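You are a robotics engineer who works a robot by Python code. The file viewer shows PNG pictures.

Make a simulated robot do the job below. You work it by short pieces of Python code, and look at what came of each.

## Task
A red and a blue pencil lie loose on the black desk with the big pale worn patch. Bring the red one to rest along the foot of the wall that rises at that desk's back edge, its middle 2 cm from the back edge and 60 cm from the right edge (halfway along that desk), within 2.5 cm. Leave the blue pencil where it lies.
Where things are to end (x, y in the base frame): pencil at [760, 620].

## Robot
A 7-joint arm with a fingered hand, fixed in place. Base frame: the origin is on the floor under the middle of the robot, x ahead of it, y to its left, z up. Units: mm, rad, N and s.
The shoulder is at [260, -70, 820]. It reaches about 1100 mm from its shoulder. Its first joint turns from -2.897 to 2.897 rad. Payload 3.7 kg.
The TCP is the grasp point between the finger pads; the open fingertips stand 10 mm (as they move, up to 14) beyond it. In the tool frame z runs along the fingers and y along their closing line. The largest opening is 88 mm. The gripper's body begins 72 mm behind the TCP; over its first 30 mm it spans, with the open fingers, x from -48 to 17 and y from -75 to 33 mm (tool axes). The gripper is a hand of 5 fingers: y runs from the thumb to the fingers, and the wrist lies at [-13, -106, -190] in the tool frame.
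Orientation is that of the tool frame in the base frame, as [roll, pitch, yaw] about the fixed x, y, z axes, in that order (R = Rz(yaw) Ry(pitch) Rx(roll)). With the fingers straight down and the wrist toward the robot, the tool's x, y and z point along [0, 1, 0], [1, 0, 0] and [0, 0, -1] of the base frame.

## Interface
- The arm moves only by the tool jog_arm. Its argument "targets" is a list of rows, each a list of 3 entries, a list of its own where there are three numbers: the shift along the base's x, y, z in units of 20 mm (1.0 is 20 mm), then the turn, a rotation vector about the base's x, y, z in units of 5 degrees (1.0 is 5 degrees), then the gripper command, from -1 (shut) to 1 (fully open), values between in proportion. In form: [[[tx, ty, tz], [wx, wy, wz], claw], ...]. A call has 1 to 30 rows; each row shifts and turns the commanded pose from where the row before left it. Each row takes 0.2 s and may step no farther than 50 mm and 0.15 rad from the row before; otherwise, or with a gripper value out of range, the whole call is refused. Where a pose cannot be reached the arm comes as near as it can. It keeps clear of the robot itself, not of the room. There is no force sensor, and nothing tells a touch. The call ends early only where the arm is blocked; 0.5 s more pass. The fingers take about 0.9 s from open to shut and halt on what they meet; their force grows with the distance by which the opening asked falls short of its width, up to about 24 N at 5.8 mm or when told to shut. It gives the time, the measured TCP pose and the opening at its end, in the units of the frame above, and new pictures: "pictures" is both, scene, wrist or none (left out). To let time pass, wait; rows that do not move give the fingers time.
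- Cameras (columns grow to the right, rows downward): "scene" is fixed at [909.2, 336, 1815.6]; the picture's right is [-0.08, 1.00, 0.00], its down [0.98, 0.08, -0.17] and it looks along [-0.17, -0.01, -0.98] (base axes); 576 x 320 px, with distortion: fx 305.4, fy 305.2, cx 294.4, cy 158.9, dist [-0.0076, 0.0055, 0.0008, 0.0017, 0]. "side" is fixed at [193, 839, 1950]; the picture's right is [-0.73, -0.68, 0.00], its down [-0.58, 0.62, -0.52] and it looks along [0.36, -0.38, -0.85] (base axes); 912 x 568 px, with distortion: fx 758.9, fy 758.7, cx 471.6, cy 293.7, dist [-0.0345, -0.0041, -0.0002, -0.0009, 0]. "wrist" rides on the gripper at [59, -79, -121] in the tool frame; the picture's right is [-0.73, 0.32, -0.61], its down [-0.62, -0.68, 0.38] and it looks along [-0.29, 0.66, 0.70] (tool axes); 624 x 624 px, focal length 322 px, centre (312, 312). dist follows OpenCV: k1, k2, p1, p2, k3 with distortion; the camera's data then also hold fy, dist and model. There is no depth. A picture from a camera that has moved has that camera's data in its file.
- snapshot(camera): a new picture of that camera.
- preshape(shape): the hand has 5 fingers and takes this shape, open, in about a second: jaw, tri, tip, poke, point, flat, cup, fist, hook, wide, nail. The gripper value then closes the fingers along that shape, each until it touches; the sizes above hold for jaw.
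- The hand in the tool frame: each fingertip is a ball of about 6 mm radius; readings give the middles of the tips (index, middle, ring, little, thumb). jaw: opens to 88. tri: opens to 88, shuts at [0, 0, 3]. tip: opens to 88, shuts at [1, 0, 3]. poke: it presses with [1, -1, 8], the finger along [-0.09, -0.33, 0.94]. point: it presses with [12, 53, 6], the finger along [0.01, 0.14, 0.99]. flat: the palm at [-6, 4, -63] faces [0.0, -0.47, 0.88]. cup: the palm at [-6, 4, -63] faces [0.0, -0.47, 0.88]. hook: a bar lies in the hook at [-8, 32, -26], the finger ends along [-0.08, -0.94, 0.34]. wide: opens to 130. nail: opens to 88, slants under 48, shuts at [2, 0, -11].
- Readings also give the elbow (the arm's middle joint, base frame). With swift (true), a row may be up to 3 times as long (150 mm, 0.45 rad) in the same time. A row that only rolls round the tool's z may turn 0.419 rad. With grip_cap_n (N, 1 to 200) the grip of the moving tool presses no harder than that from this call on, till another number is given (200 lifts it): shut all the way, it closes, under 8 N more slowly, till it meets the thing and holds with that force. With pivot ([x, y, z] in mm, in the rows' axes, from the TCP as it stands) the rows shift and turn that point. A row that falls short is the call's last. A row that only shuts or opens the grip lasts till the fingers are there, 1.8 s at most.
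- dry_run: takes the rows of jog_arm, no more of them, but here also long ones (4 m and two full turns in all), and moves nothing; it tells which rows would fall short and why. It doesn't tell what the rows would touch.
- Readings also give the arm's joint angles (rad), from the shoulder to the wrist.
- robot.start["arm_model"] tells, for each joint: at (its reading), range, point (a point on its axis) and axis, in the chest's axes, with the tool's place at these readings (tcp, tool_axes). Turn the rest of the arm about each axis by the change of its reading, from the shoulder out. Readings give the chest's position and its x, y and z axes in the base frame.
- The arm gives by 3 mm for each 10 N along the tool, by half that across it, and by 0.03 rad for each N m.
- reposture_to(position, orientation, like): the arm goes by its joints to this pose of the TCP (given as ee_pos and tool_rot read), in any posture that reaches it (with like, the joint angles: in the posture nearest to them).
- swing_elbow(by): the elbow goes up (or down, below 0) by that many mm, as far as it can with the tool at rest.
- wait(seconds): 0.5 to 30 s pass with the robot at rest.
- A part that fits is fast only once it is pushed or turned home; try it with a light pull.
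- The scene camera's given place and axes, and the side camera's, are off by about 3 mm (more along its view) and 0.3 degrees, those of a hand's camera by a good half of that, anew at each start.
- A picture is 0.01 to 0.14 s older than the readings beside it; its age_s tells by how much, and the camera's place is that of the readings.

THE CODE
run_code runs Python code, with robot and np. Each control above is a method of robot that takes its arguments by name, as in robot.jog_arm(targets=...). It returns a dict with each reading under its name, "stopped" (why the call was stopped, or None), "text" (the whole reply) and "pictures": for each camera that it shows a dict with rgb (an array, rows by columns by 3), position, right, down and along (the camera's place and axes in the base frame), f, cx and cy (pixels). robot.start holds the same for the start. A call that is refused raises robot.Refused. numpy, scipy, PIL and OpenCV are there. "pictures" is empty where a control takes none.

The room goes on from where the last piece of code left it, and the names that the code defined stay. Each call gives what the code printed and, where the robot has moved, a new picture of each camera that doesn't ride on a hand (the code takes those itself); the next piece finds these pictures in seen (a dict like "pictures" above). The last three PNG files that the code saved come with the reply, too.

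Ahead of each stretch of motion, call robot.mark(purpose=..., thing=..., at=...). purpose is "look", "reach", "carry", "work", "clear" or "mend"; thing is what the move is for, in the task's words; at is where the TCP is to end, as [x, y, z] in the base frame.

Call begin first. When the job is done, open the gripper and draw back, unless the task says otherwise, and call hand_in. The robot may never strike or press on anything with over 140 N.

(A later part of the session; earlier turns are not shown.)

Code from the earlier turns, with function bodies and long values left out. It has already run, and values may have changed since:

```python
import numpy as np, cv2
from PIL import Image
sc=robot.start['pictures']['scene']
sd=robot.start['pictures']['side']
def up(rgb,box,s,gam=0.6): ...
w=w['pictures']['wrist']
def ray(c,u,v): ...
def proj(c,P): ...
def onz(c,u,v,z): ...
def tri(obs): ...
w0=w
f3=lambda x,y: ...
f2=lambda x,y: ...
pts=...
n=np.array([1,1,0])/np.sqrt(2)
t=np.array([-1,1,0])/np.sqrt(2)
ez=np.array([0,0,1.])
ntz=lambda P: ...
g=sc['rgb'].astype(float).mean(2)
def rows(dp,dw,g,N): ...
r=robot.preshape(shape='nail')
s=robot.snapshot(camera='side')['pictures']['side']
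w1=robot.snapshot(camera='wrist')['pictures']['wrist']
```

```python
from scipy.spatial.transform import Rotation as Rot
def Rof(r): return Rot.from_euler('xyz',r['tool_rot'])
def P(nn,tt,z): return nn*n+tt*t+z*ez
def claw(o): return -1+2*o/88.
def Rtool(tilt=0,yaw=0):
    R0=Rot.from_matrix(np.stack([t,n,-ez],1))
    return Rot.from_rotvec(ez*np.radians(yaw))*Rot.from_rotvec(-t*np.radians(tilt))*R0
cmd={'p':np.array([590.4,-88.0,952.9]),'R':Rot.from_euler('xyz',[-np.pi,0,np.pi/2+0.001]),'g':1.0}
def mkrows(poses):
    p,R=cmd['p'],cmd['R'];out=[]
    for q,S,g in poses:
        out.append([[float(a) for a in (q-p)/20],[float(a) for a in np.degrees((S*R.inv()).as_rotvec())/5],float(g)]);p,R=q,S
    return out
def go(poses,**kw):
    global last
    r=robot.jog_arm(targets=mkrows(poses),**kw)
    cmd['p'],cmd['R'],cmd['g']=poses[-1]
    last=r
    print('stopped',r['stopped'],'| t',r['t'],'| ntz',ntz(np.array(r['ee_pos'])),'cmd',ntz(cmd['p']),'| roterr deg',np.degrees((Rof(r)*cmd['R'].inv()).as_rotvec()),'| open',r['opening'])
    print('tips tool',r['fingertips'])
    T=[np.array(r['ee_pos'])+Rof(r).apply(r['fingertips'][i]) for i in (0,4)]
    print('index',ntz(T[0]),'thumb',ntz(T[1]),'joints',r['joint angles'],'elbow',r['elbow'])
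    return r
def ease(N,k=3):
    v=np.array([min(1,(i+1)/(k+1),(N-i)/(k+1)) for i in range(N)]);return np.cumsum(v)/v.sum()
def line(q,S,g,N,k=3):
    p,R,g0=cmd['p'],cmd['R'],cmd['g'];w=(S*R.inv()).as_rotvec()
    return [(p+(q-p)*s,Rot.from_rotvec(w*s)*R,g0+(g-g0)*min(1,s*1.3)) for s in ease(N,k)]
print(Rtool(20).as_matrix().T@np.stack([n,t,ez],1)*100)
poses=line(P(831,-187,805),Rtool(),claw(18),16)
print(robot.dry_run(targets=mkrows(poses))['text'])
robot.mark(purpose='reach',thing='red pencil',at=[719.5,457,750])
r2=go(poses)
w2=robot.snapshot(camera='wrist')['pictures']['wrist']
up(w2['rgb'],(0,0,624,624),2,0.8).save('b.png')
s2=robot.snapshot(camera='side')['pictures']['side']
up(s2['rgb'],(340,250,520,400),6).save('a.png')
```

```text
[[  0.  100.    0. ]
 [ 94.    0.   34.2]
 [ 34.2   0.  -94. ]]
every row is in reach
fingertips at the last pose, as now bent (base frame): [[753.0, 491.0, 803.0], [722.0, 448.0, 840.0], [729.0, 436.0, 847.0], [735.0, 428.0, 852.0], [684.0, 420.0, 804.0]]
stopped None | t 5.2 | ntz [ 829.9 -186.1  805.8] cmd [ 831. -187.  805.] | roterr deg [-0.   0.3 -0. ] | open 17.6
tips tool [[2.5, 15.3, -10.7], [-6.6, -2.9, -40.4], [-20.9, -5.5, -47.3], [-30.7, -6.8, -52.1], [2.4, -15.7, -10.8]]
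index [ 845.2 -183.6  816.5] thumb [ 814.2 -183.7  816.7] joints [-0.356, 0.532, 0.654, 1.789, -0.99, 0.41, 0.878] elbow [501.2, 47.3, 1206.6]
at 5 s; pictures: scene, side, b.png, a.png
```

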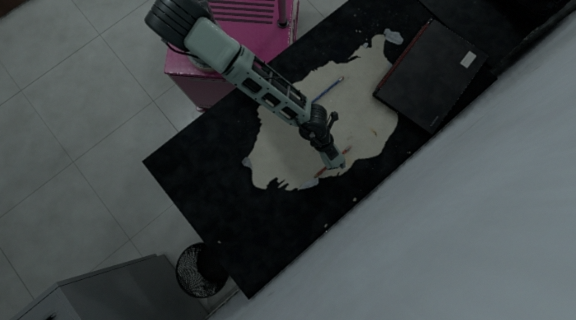

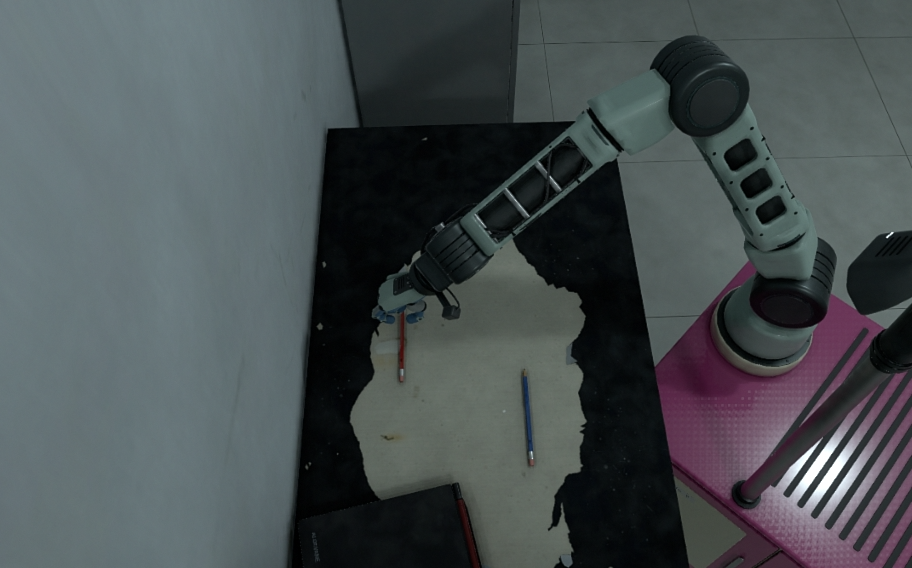

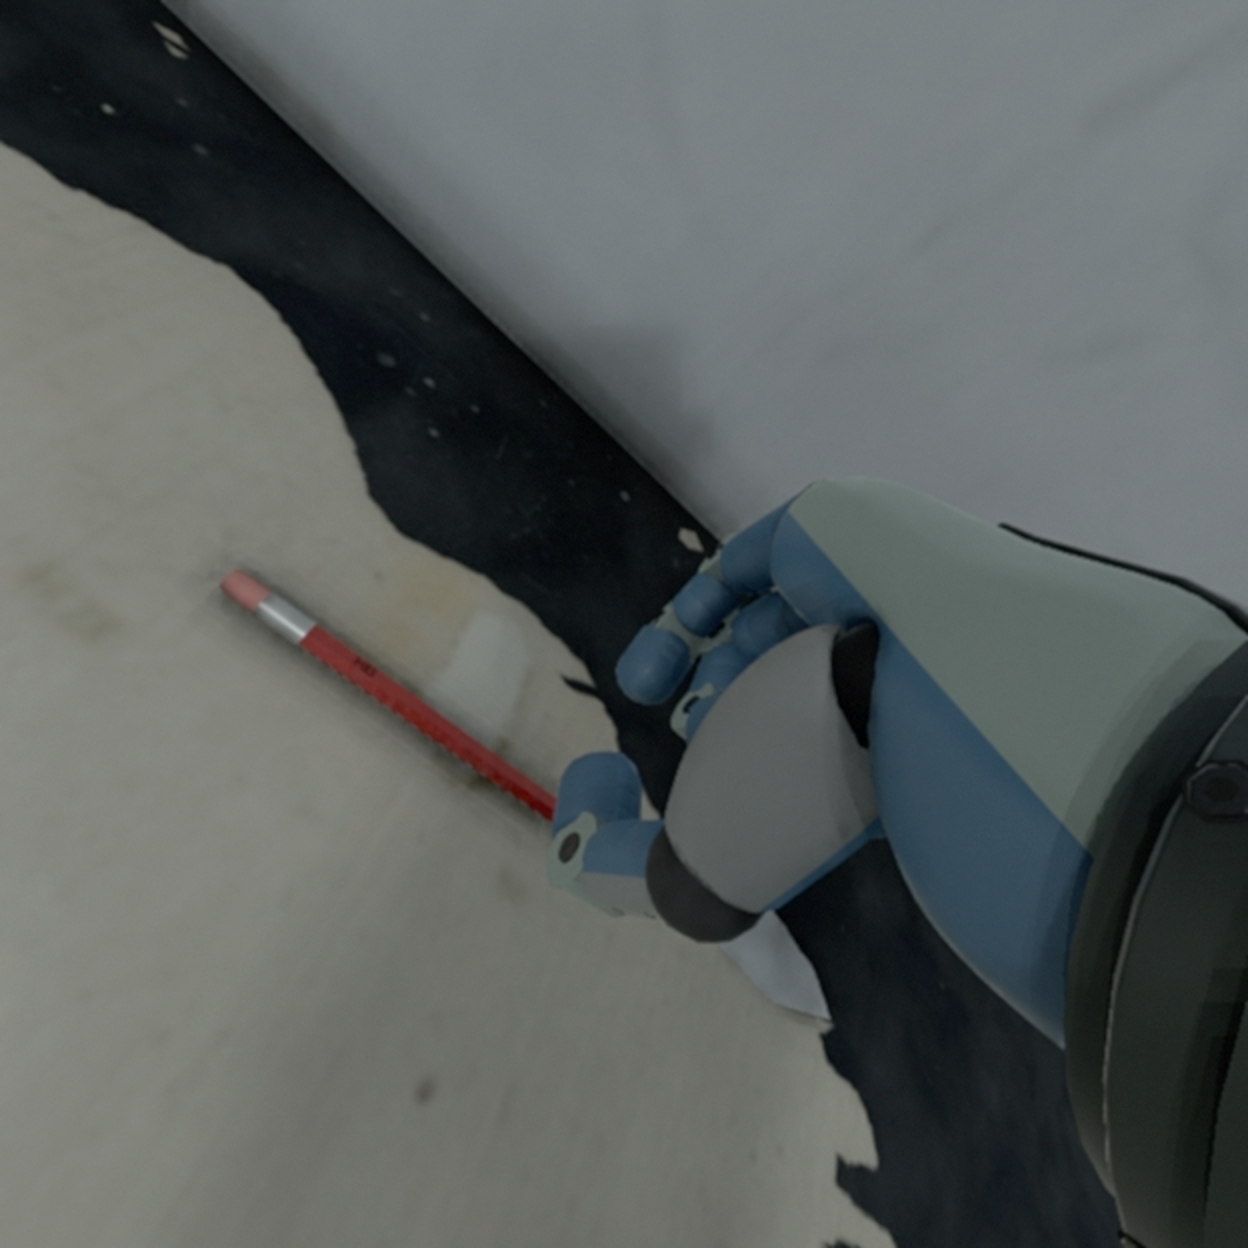

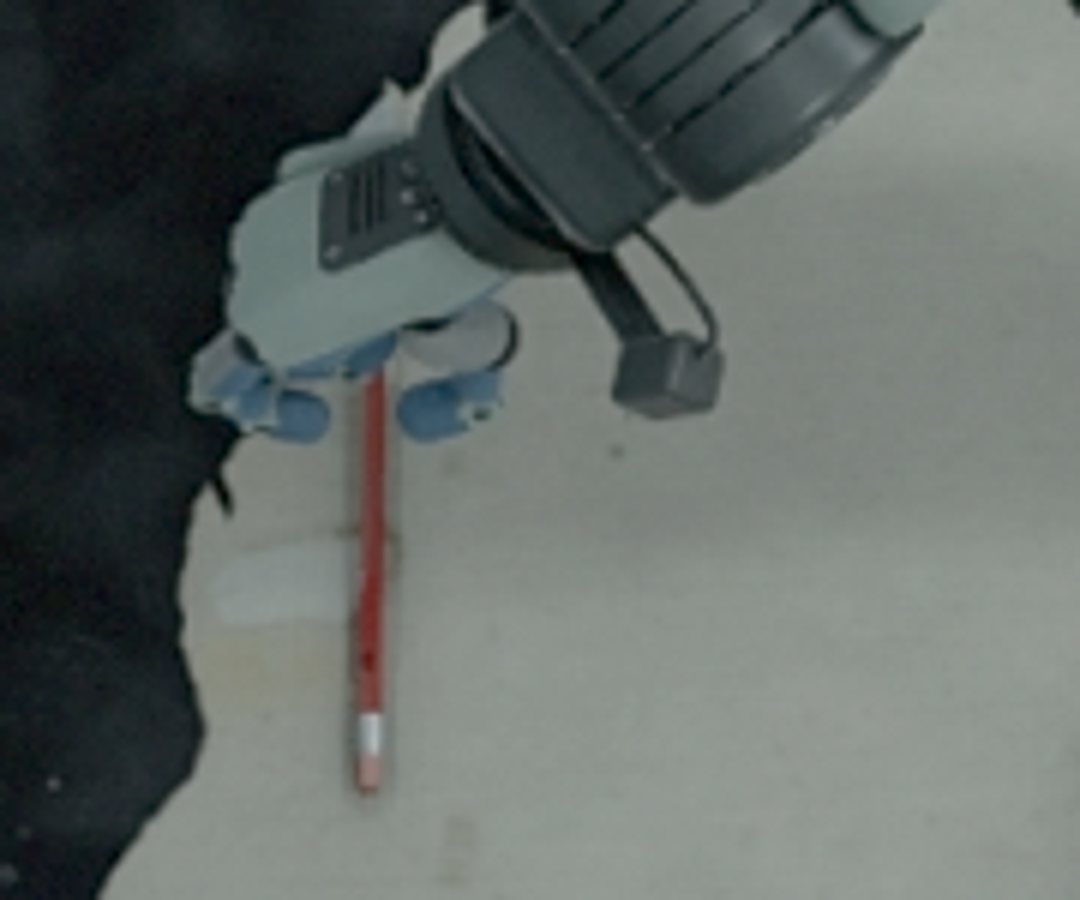

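```python
f6b=lambda x,y:(290+(x+.5)/6-.5,270+(y+.5)/6-.5)
f6c=lambda x,y:(340+(x+.5)/6-.5,250+(y+.5)/6-.5)
f10=lambda x,y:(295+(x+.5)/10-.5,125+(y+.5)/10-.5)
feat={'chip3':((690,540),(180,339),(597,745)),
'dot':((426,1091),(917,331),(189,259)),
'dot2':((625,496),(203,448),(659,654)),
'dot3':((429,382),(353,663),(779,433)),
'dot4':((433,433),(270,655),None),
'dot5':((107,108),(285,1103),None),
'spike':((561,676),(530,397),(438,472)),
'ferrule/red':((309,634),(671,593),(510,255)),
'ferrule/eraser':((263,603),(670,636),None),
}
for k,(a,b,c) in feat.items():
    o=[(w2,*f2(*a)),(sd,*f6b(*b))]
    Q,e=tri(o); print(k,ntz(Q),e,end=' | ')
    if c:
        Q,e=tri([o[0],(sc,*f10(*c))]); print(ntz(Q),e,end=' | ')
        Q,e=tri([o[1],(sc,*f10(*c))]); print(ntz(Q),e,end=' | ')
    print()
for z in (752,754,756):
    print(z,[ntz(onz(w2,*f2(*a),z)) for a in [(226,579),(309,634),(550,808)]])
    print('  side',[ntz(onz(sd,*f6b(*a),z)) for a in [(668,673),(671,593),(674,192),(675,152)]])
for z in (748,750,752):
    print('edge',z,[ntz(onz(w2,*f2(*a),z)) for a in [(160,0),(450,281),(718,540)]])
print('tips in side', (proj(s2,[P(845.2,-183.6,816.5),P(814.2,-183.7,816.7)])-[340,250]+.5)*6)
print('tips in wrist', (proj(w2,[P(845.2,-183.6,816.5),P(814.2,-183.7,816.7)])+.5)*2)
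for z in (830,845,860,880): print('knuckle',z,ntz(onz(s2,*f6c(190,385),z)),'back of hand',ntz(onz(s2,*f6c(230,250),z+30)))
for nm,a,b in [('DIP',(668,612),(252,422)),('PIP',(708,565),(210,400))]:
    Q,e=tri([(w2,*f2(*a)),(s2,*f6c(*b))]); print(nm,Rof(r2).inv().apply(Q-r2['ee_pos']),e)
up(s2['rgb'],(365,270,435,335),14).save('a.png')
up(w2['rgb'],(260,230,440,470),5).save('b.png')
sc2=robot.snapshot(camera='scene')['pictures']['scene']
up(sc2['rgb'],(295,115,365,185),14).save('c.png')
```

```text
chip3 [ 979.3 -210.6  755.9] [2.3, 2.3] | [ 980.5 -213.4  751.4] [4.2, 4.2] | [ 979.8 -216.7  749.9] [1.2, 1.2] | 
dot [ 757.7 -179.2  808.1] [0.2, 0.2] | [ 759.  -209.3  741.4] [2.5, 2.5] | [ 758.3 -211.5  750.4] [0.7, 0.7] | 
dot2 [ 969.6 -173.5  756.6] [2.0, 2.0] | [ 970.7 -176.   752.4] [4.0, 4.0] | [ 970.4 -179.1  750.3] [1.1, 1.1] | 
dot3 [918.4 -93.6 776.7] [1.4, 1.4] | [939.5 -91.8 754.9] [4.0, 4.0] | [ 930.  -100.   764.1] [8.7, 8.7] | 
dot4 [ 943.1 -105.4  743.5] [9.2, 9.2] | 
dot5 [934.3  27.4 757.1] [0.4, 0.4] | 
spike [ 872.9 -184.9  760.4] [2.3, 2.3] | [ 875.2 -190.4  749.7] [5.6, 5.6] | [ 873.6 -194.4  747.9] [1.6, 1.6] | 
ferrule/red [ 829.8 -117.7  767.3] [0.8, 0.8] | [ 832.4 -120.8  756.2] [4.6, 4.6] | [ 831.2 -124.7  754.4] [0.4, 0.4] | 
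ferrule/eraser [ 830.1 -104.9  765.9] [0.7, 0.7] | 
752 [array([835.6, -92.2, 752. ]), array([ 836.5, -116.3,  752. ]), array([ 835.8, -202.4,  752. ])]
  side [array([ 832.3, -100.3,  752. ]), array([ 831.8, -125.7,  752. ]), array([ 832.6, -261.7,  752. ]), array([ 832.5, -276.1,  752. ])]
754 [array([834.7, -92.6, 754. ]), array([ 835.6, -116.4,  754. ]), array([ 834.9, -201.6,  754. ])]
  side [array([832.2, -99.3, 754. ]), array([ 831.6, -124.8,  754. ]), array([ 832.4, -260.5,  754. ]), array([ 832.3, -274.9,  754. ])]
756 [array([833.7, -93. , 756. ]), array([ 834.6, -116.6,  756. ]), array([ 833.9, -200.7,  756. ])]
  side [array([832. , -98.4, 756. ]), array([ 831.5, -123.8,  756. ]), array([ 832.3, -259.3,  756. ]), array([ 832.1, -273.6,  756. ])]
edge 748 [array([1005.4,   70.5,  748. ]), array([1004.4,  -61.1,  748. ]), array([1003.5, -225.8,  748. ])]
edge 750 [array([1002.6,   68.3,  750. ]), array([1001.6,  -61.9,  750. ]), array([1000.7, -224.7,  750. ])]
edge 752 [array([999.8,  66.1, 752. ]), array([998.8, -62.6, 752. ]), array([ 997.9, -223.6,  752. ])]
tips in side [[309.2 432.9]
 [417.9 429. ]]
tips in wrist [[646.7 682.3]
 [602.5 792.6]]
knuckle 830 [ 877.8 -192.6  830. ] back of hand [ 864.1 -218.7  860. ]
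knuckle 845 [ 875.8 -183.9  845. ] back of hand [ 862.2 -209.4  875. ]
knuckle 860 [ 873.8 -175.2  860. ] back of hand [ 860.4 -200.1  890. ]
knuckle 880 [ 871.2 -163.6  880. ] back of hand [ 857.9 -187.7  910. ]
DIP [  6.4  30.2 -20. ] [2.3, 2.3]
PIP [  5.9  40.9 -30.7] [3.0, 3.0]
at 5 s; pictures: a.png, b.png, c.png
```

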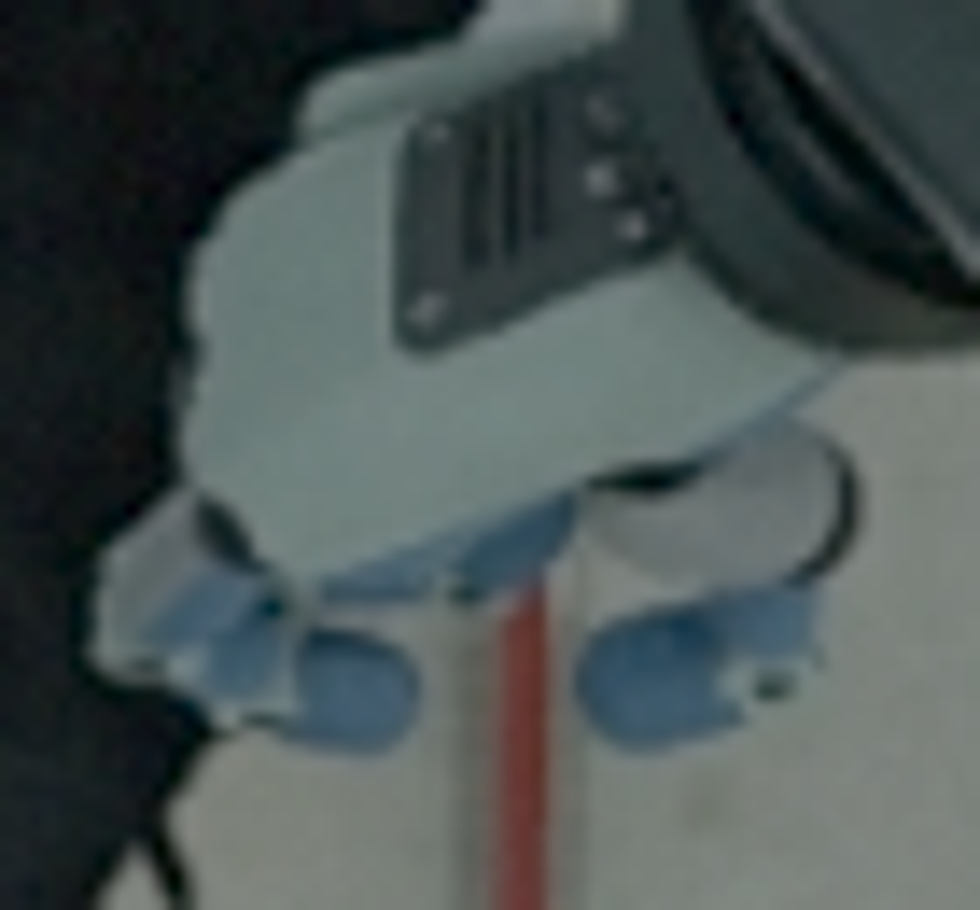

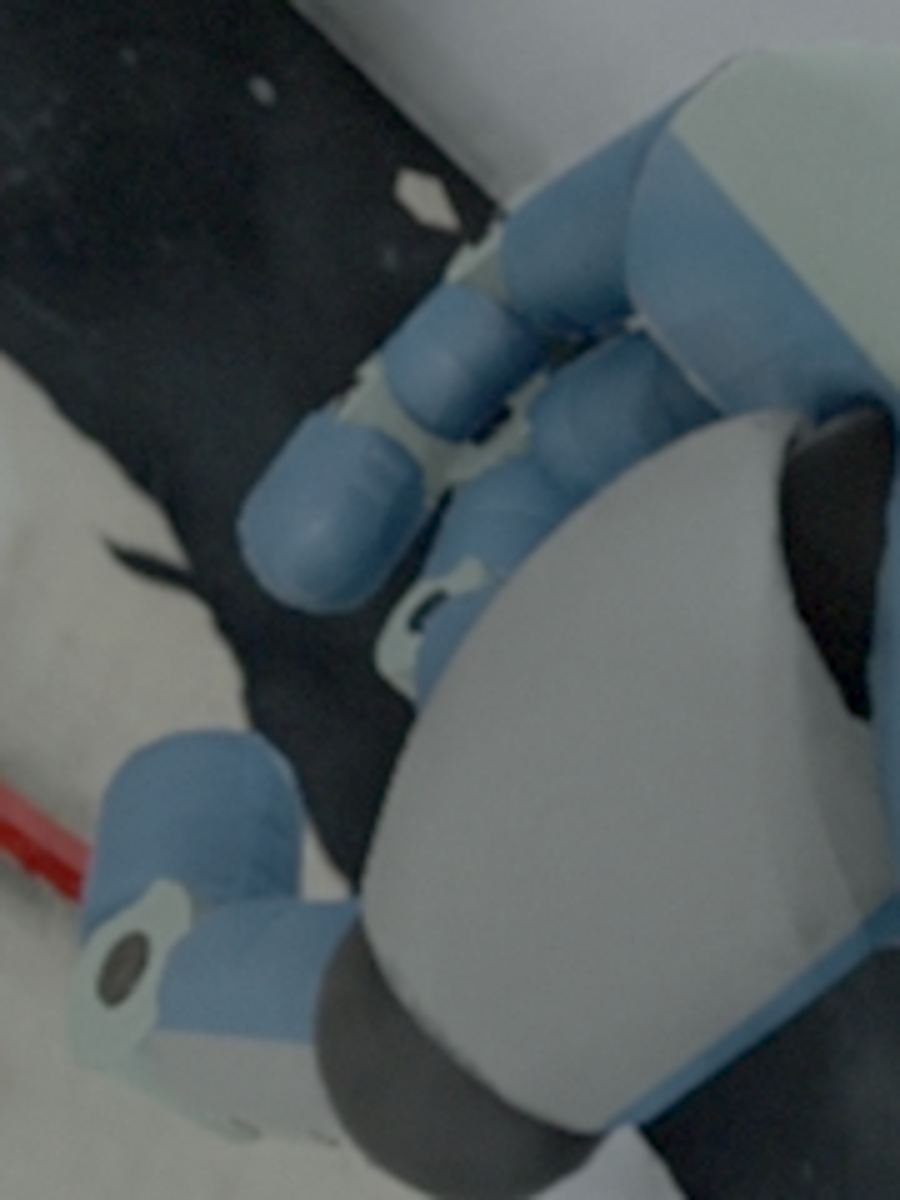

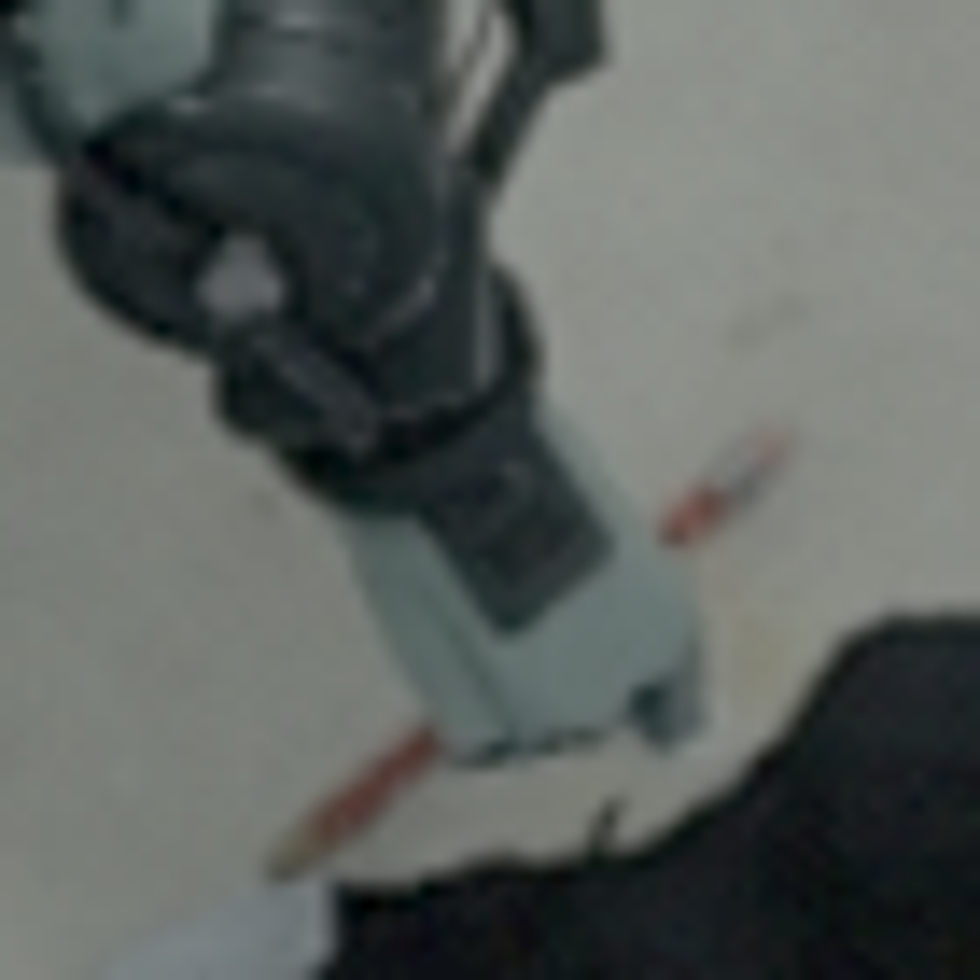

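```python
from scipy.optimize import least_squares
def ortho(c,z,n0=380,n1=1020,t0=-720,t1=140,res=1.0):
    N,T=np.meshgrid(np.arange(n0,n1,res),np.arange(t0,t1,res))
    Q=N[...,None]*n+T[...,None]*t+z*ez
    uv=proj(c,Q.reshape(-1,3)).reshape(*N.shape,2).astype(np.float32)
    front=((Q-c['position'])@c['along'])>10
    im=cv2.remap(c['rgb'],uv[...,0],uv[...,1],cv2.INTER_CUBIC)
    h,wd=c['rgb'].shape[:2]
    ok=front&(uv[...,0]>2)&(uv[...,1]>2)&(uv[...,0]<wd-3)&(uv[...,1]<h-3)
    return im*ok[...,None].astype(np.uint8),ok,uv
handmask=np.zeros((624,624),np.uint8)
cv2.fillPoly(handmask,[np.array([(624,300),(500,250),(410,228),(350,265),(298,330),(305,365),(270,375),(222,480),(240,525),(330,480),(390,470),(440,440),(530,540),(530,624),(624,624)])],1)
Z0=751
O={k:ortho(c,Z0) for k,c in dict(sd=sd,sc=sc,w0=w0,w2=w2).items()}
cams=dict(sd=sd,sc=sc,w0=w0,w2=w2)
def valid(k):
    im,ok,uv=O[k]
    if k[0]=='w': ok=ok&(cv2.remap(handmask,uv[...,0],uv[...,1],cv2.INTER_NEAREST)==0)
    return ok
G={k:cv2.GaussianBlur(O[k][0].astype(np.float32).mean(2),(0,0),1.2) for k in O}
m=np.ones(G['sd'].shape,np.uint8);m[:,985-380:]=0;m[:,:410-380]=0;m[:40]=0
m[720-285:720-90,820-380:845-380]=0; m[720-130:720+70,600-380:635-380]=0
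cs=cv2.goodFeaturesToTrack(G['sd'],80,0.01,15,mask=m,blockSize=9)[:,0].astype(int)
obs=[];XY=[]
for x,y in cs:
    h=13;S=14
    if y-h-S<0 or x-h-S<0 or x+h+S+1>G['sd'].shape[1] or y+h+S+1>G['sd'].shape[0]: continue
    tp=G['sd'][y-h:y+h+1,x-h:x+h+1];oo=[]
    for k in ('sc','w0','w2'):
        if not valid(k)[y-h:y+h+1,x-h:x+h+1].all(): continue
        cc=cv2.matchTemplate(G[k][y-h-S:y+h+S+1,x-h-S:x+h+S+1],tp,cv2.TM_CCOEFF_NORMED)
        j,i=np.unravel_index(cc.argmax(),cc.shape)
        if cc.max()<0.93 or min(i,j)==0 or max(i,j)==2*S: continue
        dx=.5*(cc[j,i-1]-cc[j,i+1])/(cc[j,i-1]-2*cc[j,i]+cc[j,i+1]);dy=.5*(cc[j-1,i]-cc[j+1,i])/(cc[j-1,i]-2*cc[j,i]+cc[j+1,i])
        oo.append((k,proj(cams[k],P(380+x+i-S+dx,-720+y+j-S+dy,Z0))[0]))
        if k[0]=='w': print(k,380+x,-720+y,round(i-S+dx,1),round(j-S+dy,1),round(float(cc.max()),3))
    if oo:
        oo.append(('sd',proj(sd,P(380+x,-720+y,Z0))[0]));obs+= [(len(XY),k,uv) for k,uv in oo];XY.append((380+x,-720+y))
print(len(XY),len(obs))
Image.fromarray(np.hstack([O['sd'][0],O['w2'][0],O['w0'][0]])).save('a.png')
```

```text
w2 799 -375 1.1 6.2 0.998
w0 788 -664 5.6 1.2 0.97
w0 747 -417 6.0 3.7 0.998
w2 983 46 5.3 8.0 0.95
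w0 671 -426 5.2 4.2 0.994
w2 936 25 4.8 7.9 0.962
w2 917 -31 4.1 7.8 0.999
w2 971 -178 3.6 5.8 0.975
w2 885 -108 2.9 6.3 0.999
w0 714 -450 5.5 3.6 0.997
w2 839 -330 4.2 2.6 0.99
w2 886 -152 2.9 6.8 0.998
w2 879 -123 3.2 6.4 0.999
w2 759 -211 1.7 6.6 0.962
w2 896 -93 2.9 6.2 0.999
w2 812 -366 1.2 6.0 0.999
w0 690 -439 5.1 4.1 0.999
w2 914 -58 4.0 7.2 0.999
w2 908 -8 4.0 8.1 1.0
w2 845 -160 3.1 8.0 0.987
w0 501 -413 3.3 5.2 0.963
68 152
at 5 s; pictures: a.png
```

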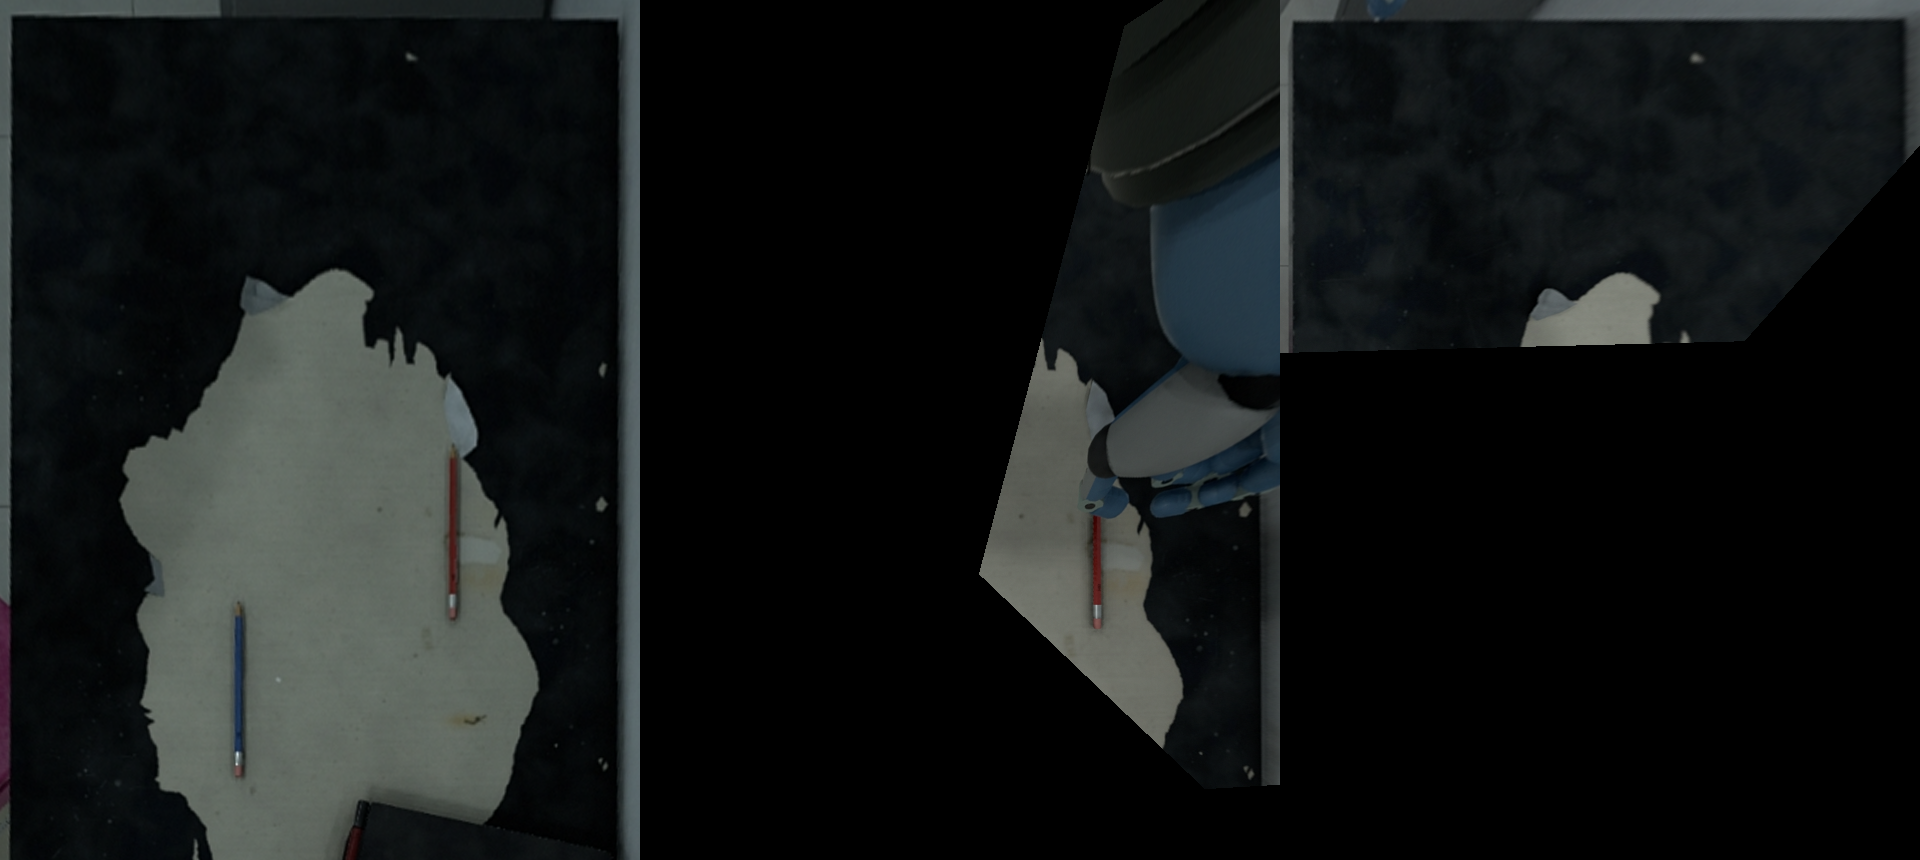

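```python
def adj(c,d):
    A=np.stack([c['right'],c['down'],c['along']],1); U,_,Vt=np.linalg.svd(A);A=U@Vt
    B=A@Rot.from_rotvec(d[3:6]).as_matrix()
    o=dict(c);o['position']=np.array(c['position'])+A@d[:3];o['right'],o['down'],o['along']=B.T
    return o
extra=[]  # known 3D points: cam, point, uv, sigma
f14=lambda x,y:(365+(x+.5)/14-.5,270+(y+.5)/14-.5)
extra+=[('sd',P(845.2,-183.6,816.5),f14(362,692),1.0),('sd',P(814.2,-183.7,816.7),f14(638,688),1.0)]
def BA(wk):
    nw=len(wk);base=19+6*nw
    def getc(x):
        C={'sd':adj(sd,x[0:6]),'sc':adj(sc,x[6:12])}
        for i,k in enumerate(wk): C[k]=adj(cams[k],x[12:18]+x[19+6*i:25+6*i])
        return C
    def res(x):
        C=getc(x);z=x[18];pt=x[base:].reshape(-1,2);Q=pt[:,:1]*n+pt[:,1:]*t+z*ez;out=[]
        for k in C:
            ids=[(i,uv) for i,kk,uv in obs if kk==k]
            if ids: out.append(((proj(C[k],Q[[i for i,_ in ids]])-np.array([u for _,u in ids]))/(0.6 if k[0]=='w' else 0.25)).ravel())
        for k,Qk,uv,s in extra: out.append((proj(C[k],Qk)[0]-uv)/s)
        sg=np.array([2.5]*3+[0.004]*3)
        out+=[x[0:6]/sg,x[6:12]/sg,x[12:18]/(sg*.55)]+[x[19+6*i:25+6*i]/np.array([.4]*3+[.001]*3) for i in range(nw)]
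        return np.concatenate(out)
    x0=np.concatenate([np.zeros(18),[751],np.zeros(6*nw),np.array(XY,float).ravel()])
    xs=np.ones(len(x0))
    for o in [0,6,12]+[19+6*i for i in range(nw)]: xs[o+3:o+6]=1e-3
    s=least_squares(res,x0,loss='soft_l1',x_scale=xs,f_scale=1.5)
    cov=np.linalg.inv(s.jac.T@s.jac)
    print('z',s.x[18],'+-',np.sqrt(cov[18,18]),'rms',np.sqrt(np.mean(s.fun**2)))
    for o in (0,6,12): print(s.x[o:o+3],np.degrees(s.x[o+3:o+6])*100)
    return getc(s.x),s.x
C,xb=BA(['w0','w2']);zd=xb[18]
print('wrist',[ntz(onz(C['w2'],*f2(*a),zd+3.7)) for a in [(226,579),(309,634),(550,808)]])
print('side',[ntz(onz(C['sd'],*f6b(*a),zd+3.7)) for a in [(668,673),(671,593),(674,192),(675,152)]])
print('edge',[ntz(onz(C['w2'],*f2(*a),zd)) for a in [(160,0),(450,281),(718,540)]])
print('corners',[ntz(onz(C['sd'],*f2(*a),zd)) for a in [(1219,241),(656,258)]])
for nm,a,b in [('thumb IP',(569,849),(770,688)),('idx DIP',(668,612),(240,715)),('idx PIP',(708,565),(145,665))]:
    Q,e=tri([(C['w2'],*f2(*a)),(C['sd'],*f14(*b))]); print(nm,Rof(r2).inv().apply(Q-r2['ee_pos']),e)
for z in (830,838,845): print('knuckle',Rof(r2).inv().apply(onz(C['sd'],*f14(92,630),z)-r2['ee_pos']))
```

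```text
z 751.2946163994496 +- 1.5596812387652665 rms 1.1767057646583556
[ 0.2  0.2 -2. ] [-17.7   1.7   8.9]
[ 2.  -0.6 -0.9] [ 9.8 15.1 -8.1]
[-0.1  2.7  0.1] [ -2.7  -8.7 -15.2]
wrist [array([831.3, -95. , 755. ]), array([ 832.3, -118.5,  755. ]), array([ 831.8, -202.5,  755. ])]
side [array([831.9, -94.1, 755. ]), array([ 831.3, -119.5,  755. ]), array([ 831.9, -254.9,  755. ]), array([ 831.7, -269.1,  755. ])]
edge [array([995.7,  63.2, 751.3]), array([995.1, -64.5, 751.3]), array([ 994.8, -224.7,  751.3])]
corners [array([ 391. , -695.3,  751.3]), array([ 995.5, -692.6,  751.3])]
thumb IP [  5.3 -34.1 -14.8] [0.2, 0.2]
idx DIP [  6.1  30.6 -14.9] [0.7, 0.7]
idx PIP [  6.1  40.8 -26.5] [0.0, 0.0]
knuckle [ -0.3  47.6 -24.4]
knuckle [  4.4  46.6 -32.4]
knuckle [  8.4  45.6 -39.3]
at 5 s; pictures: none, as the robot has not moved
```

```python
robot.mark(purpose='reach',thing='red pencil',at=[717,459,746])
r3=go(line(P(832.7,-183.2,750.5),Rtool(),claw(18),6,2))
w3=robot.snapshot(camera='wrist')['pictures']['wrist']
up(w3['rgb'],(0,0,624,624),2,0.8).save('b.png')
s3=robot.snapshot(camera='side')['pictures']['side']
up(s3['rgb'],(365,290,445,390),10).save('a.png')
```

```text
stopped None | t 6.7 | ntz [ 830.9 -183.5  750.8] cmd [ 832.7 -183.2  750.5] | roterr deg [0.1 0.3 0.1] | open 17.6
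tips tool [[2.5, 15.3, -10.7], [-6.6, -2.9, -40.4], [-20.9, -5.5, -47.3], [-30.7, -6.8, -52.1], [2.4, -15.7, -10.8]]
index [ 846.3 -181.   761.5] thumb [ 815.3 -181.2  761.7] joints [-0.482, 0.571, 0.489, 1.827, -1.133, 0.302, 1.052] elbow [504.1, 79.8, 1194.5]
at 7 s; pictures: scene, side, b.png, a.png
```

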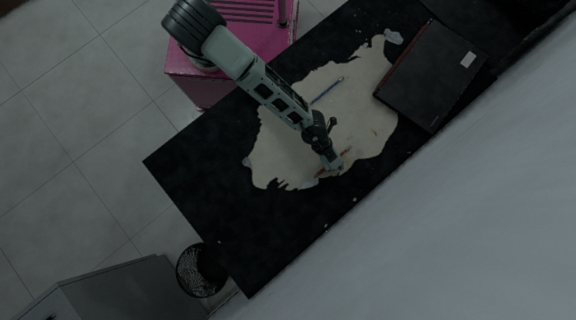

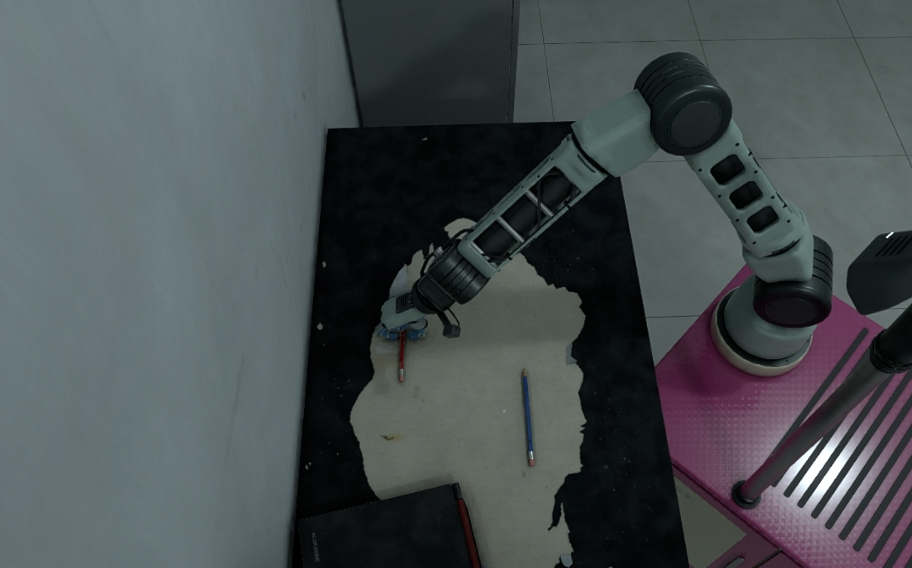

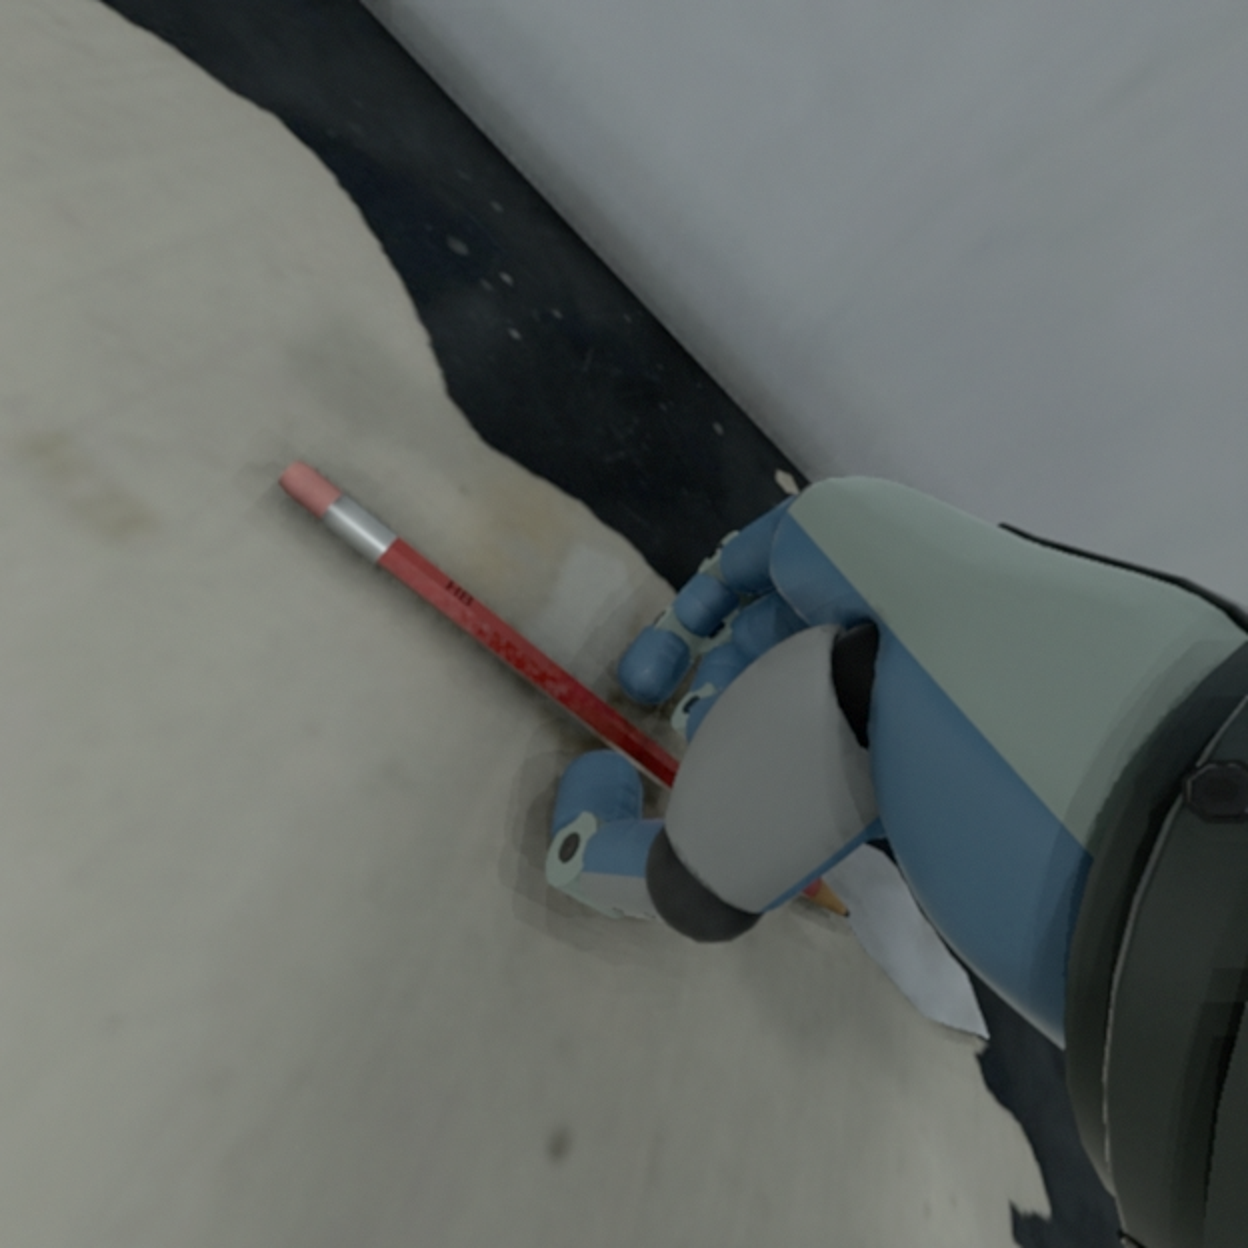

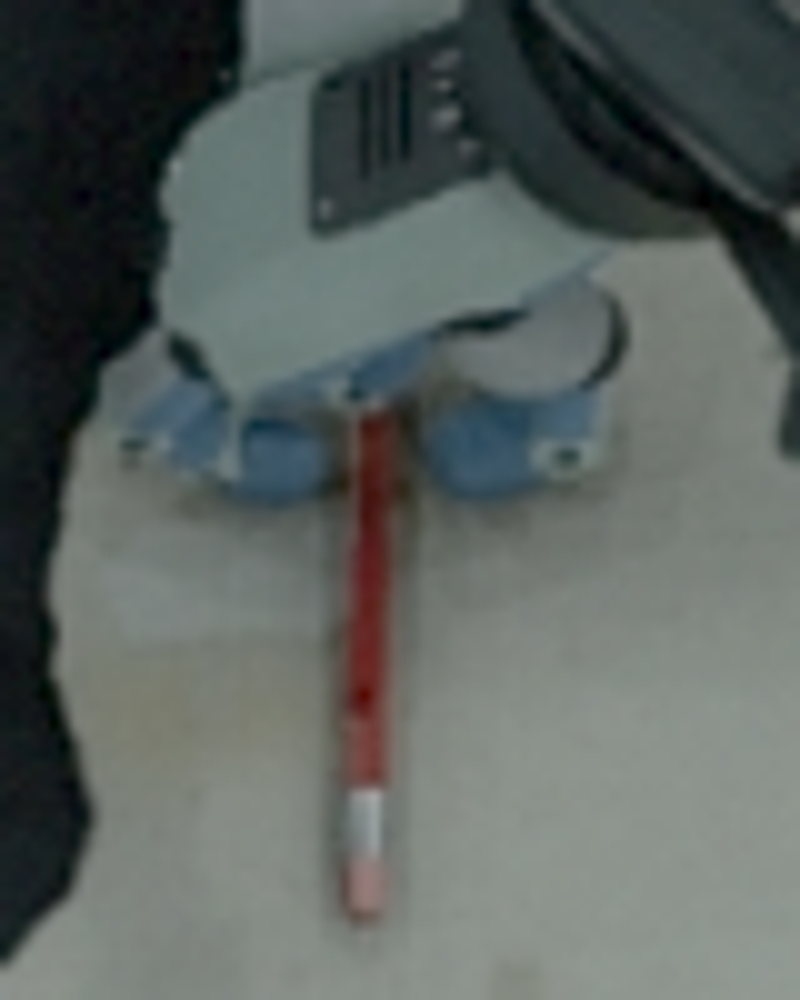

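```python
def addview(k,c,ref='sd'):
    cams[k]=c; O[k]=ortho(c,Z0); G[k]=cv2.GaussianBlur(O[k][0].astype(np.float32).mean(2),(0,0),1.2)
    cnt=0;V=valid(k)
    for idx,(a,b) in enumerate(XY):
        x,y=int(a-380),int(b+720);h=13;S=14
        if not V[y-h:y+h+1,x-h:x+h+1].all(): continue
        if abs(a-840)<25 and -290<b<-80: continue
        tp=G['sd'][y-h:y+h+1,x-h:x+h+1]
        cc=cv2.matchTemplate(G[k][y-h-S:y+h+S+1,x-h-S:x+h+S+1],tp,cv2.TM_CCOEFF_NORMED)
        j,i=np.unravel_index(cc.argmax(),cc.shape)
        if cc.max()<0.93 or min(i,j)==0 or max(i,j)==2*S: continue
        dx=.5*(cc[j,i-1]-cc[j,i+1])/(cc[j,i-1]-2*cc[j,i]+cc[j,i+1]);dy=.5*(cc[j-1,i]-cc[j+1,i])/(cc[j-1,i]-2*cc[j,i]+cc[j+1,i])
        obs.append((idx,k,proj(c,P(380+x+i-S+dx,-720+y+j-S+dy,Z0))[0]));cnt+=1
    print('matches',cnt)
addview('w3',w3)
C,xb=BA(['w0','w2','w3']);zd=xb[18]
for nm,a,b in [('dot',(426,1091),(558,1146)),('dot2',(625,496),(718,428)),('d3',(429,382),(506,278)),('d4',(433,433),(515,333)),('ferr',(309,634),(389,549)),('ferr2',(263,603),(332,506))]:
    Q,e=tri([(C['w2'],*f2(*a)),(C['w3'],*f2(*b))]);print(nm,ntz(Q),e)
print('pencil',[ntz(onz(C['w3'],*f2(*a),zd+3.7)) for a in [(286,470),(389,549),(672,776),(849,914)]])
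print('tips in wrist', (proj(C['w3'],[P(846.3,-181,761.5),P(815.3,-181.2,761.7)])+.5)*2)
up(w3['rgb'],(250,290,370,440),8).save('a.png')
```

```text
matches 9
z 751.2728758399579 +- 1.5076626736655119 rms 1.42108805968815
[-0.3  0.1 -1.8] [-18.3   2.7  12.3]
[ 2.3 -0.3 -0.7] [ 9.9 14.9 -4.2]
[-0.1  2.8  0.1] [ -0.2 -11.9 -11.4]
dot [ 758.9 -206.   751.1] [0.2, 0.2]
dot2 [ 970.5 -173.9  751.7] [0.3, 0.3]
d3 [941.  -88.9 751.6] [0.2, 0.2]
d4 [ 920.6 -102.9  753.6] [0.2, 0.2]
ferr [ 832.4 -118.5  755.4] [0.2, 0.2]
ferr2 [ 831.8 -105.1  755.6] [0.2, 0.2]
pencil [array([832.1, -94.3, 755. ]), array([ 832.7, -118.3,  755. ]), array([ 832.1, -201.4,  755. ]), array([ 832.7, -269.7,  755. ])]
tips in wrist [[647.2 674.3]
 [603.  782.6]]
at 7 s; pictures: a.png
```

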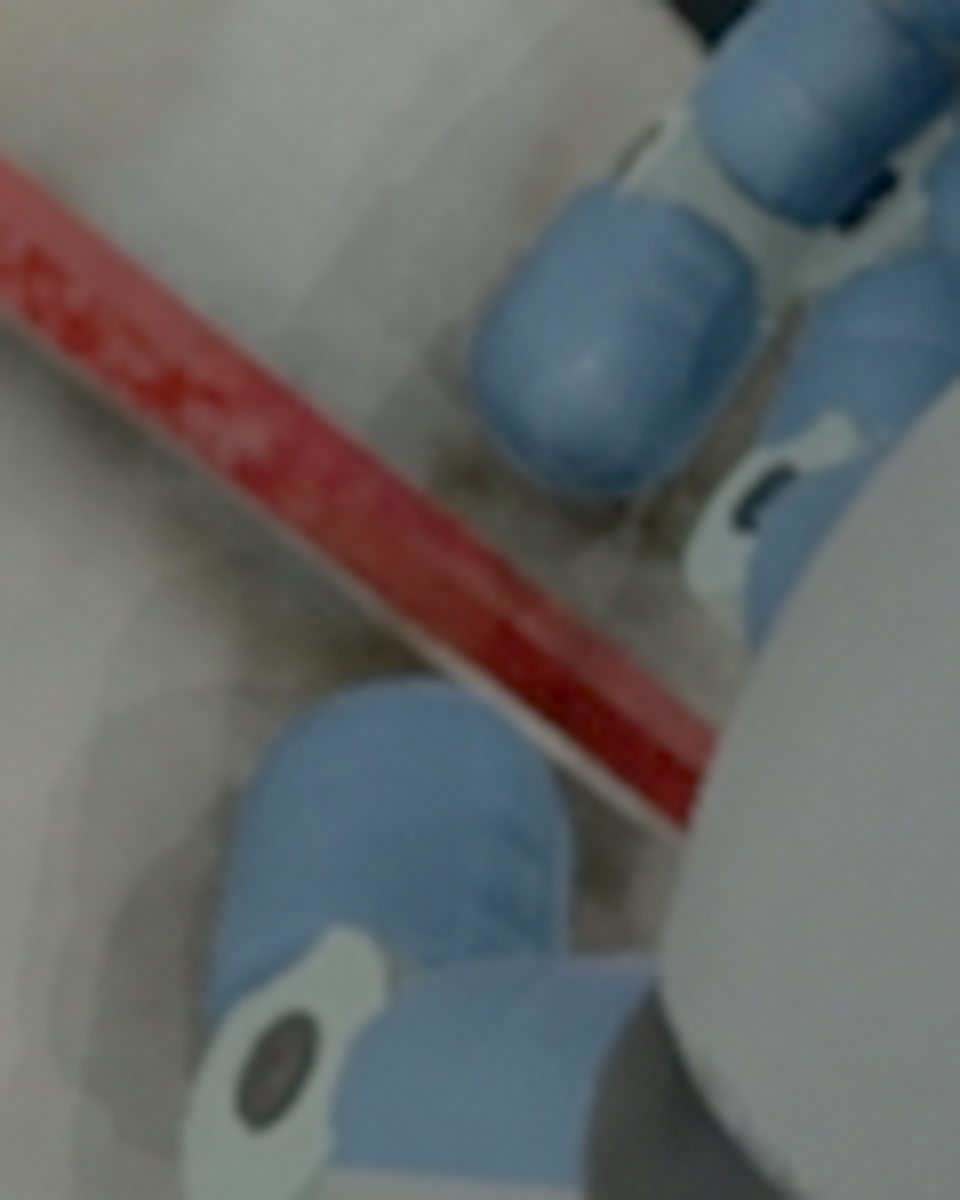

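```python
r4=go(line(P(833.6,-183.2,744.8),Rtool(),claw(18),2,1),grip_cap_n=5)
w4=robot.snapshot(camera='wrist')['pictures']['wrist']
up(w4['rgb'],(250,290,370,440),8).save('a.png')
```

```text
stopped None | t 7.4 | ntz [ 833.  -182.9  746.6] cmd [ 833.6 -183.2  744.8] | roterr deg [0.1 0.2 0. ] | open 17.9
tips tool [[2.5, 15.3, -10.7], [-6.6, -2.9, -40.4], [-20.9, -5.5, -47.3], [-30.7, -6.8, -52.1], [2.4, -15.7, -10.8]]
index [ 848.4 -180.4  757.3] thumb [ 817.4 -180.6  757.4] joints [-0.496, 0.576, 0.469, 1.827, -1.148, 0.29, 1.072] elbow [504.2, 83.6, 1191.7]
at 7 s; pictures: scene, side, a.png
```

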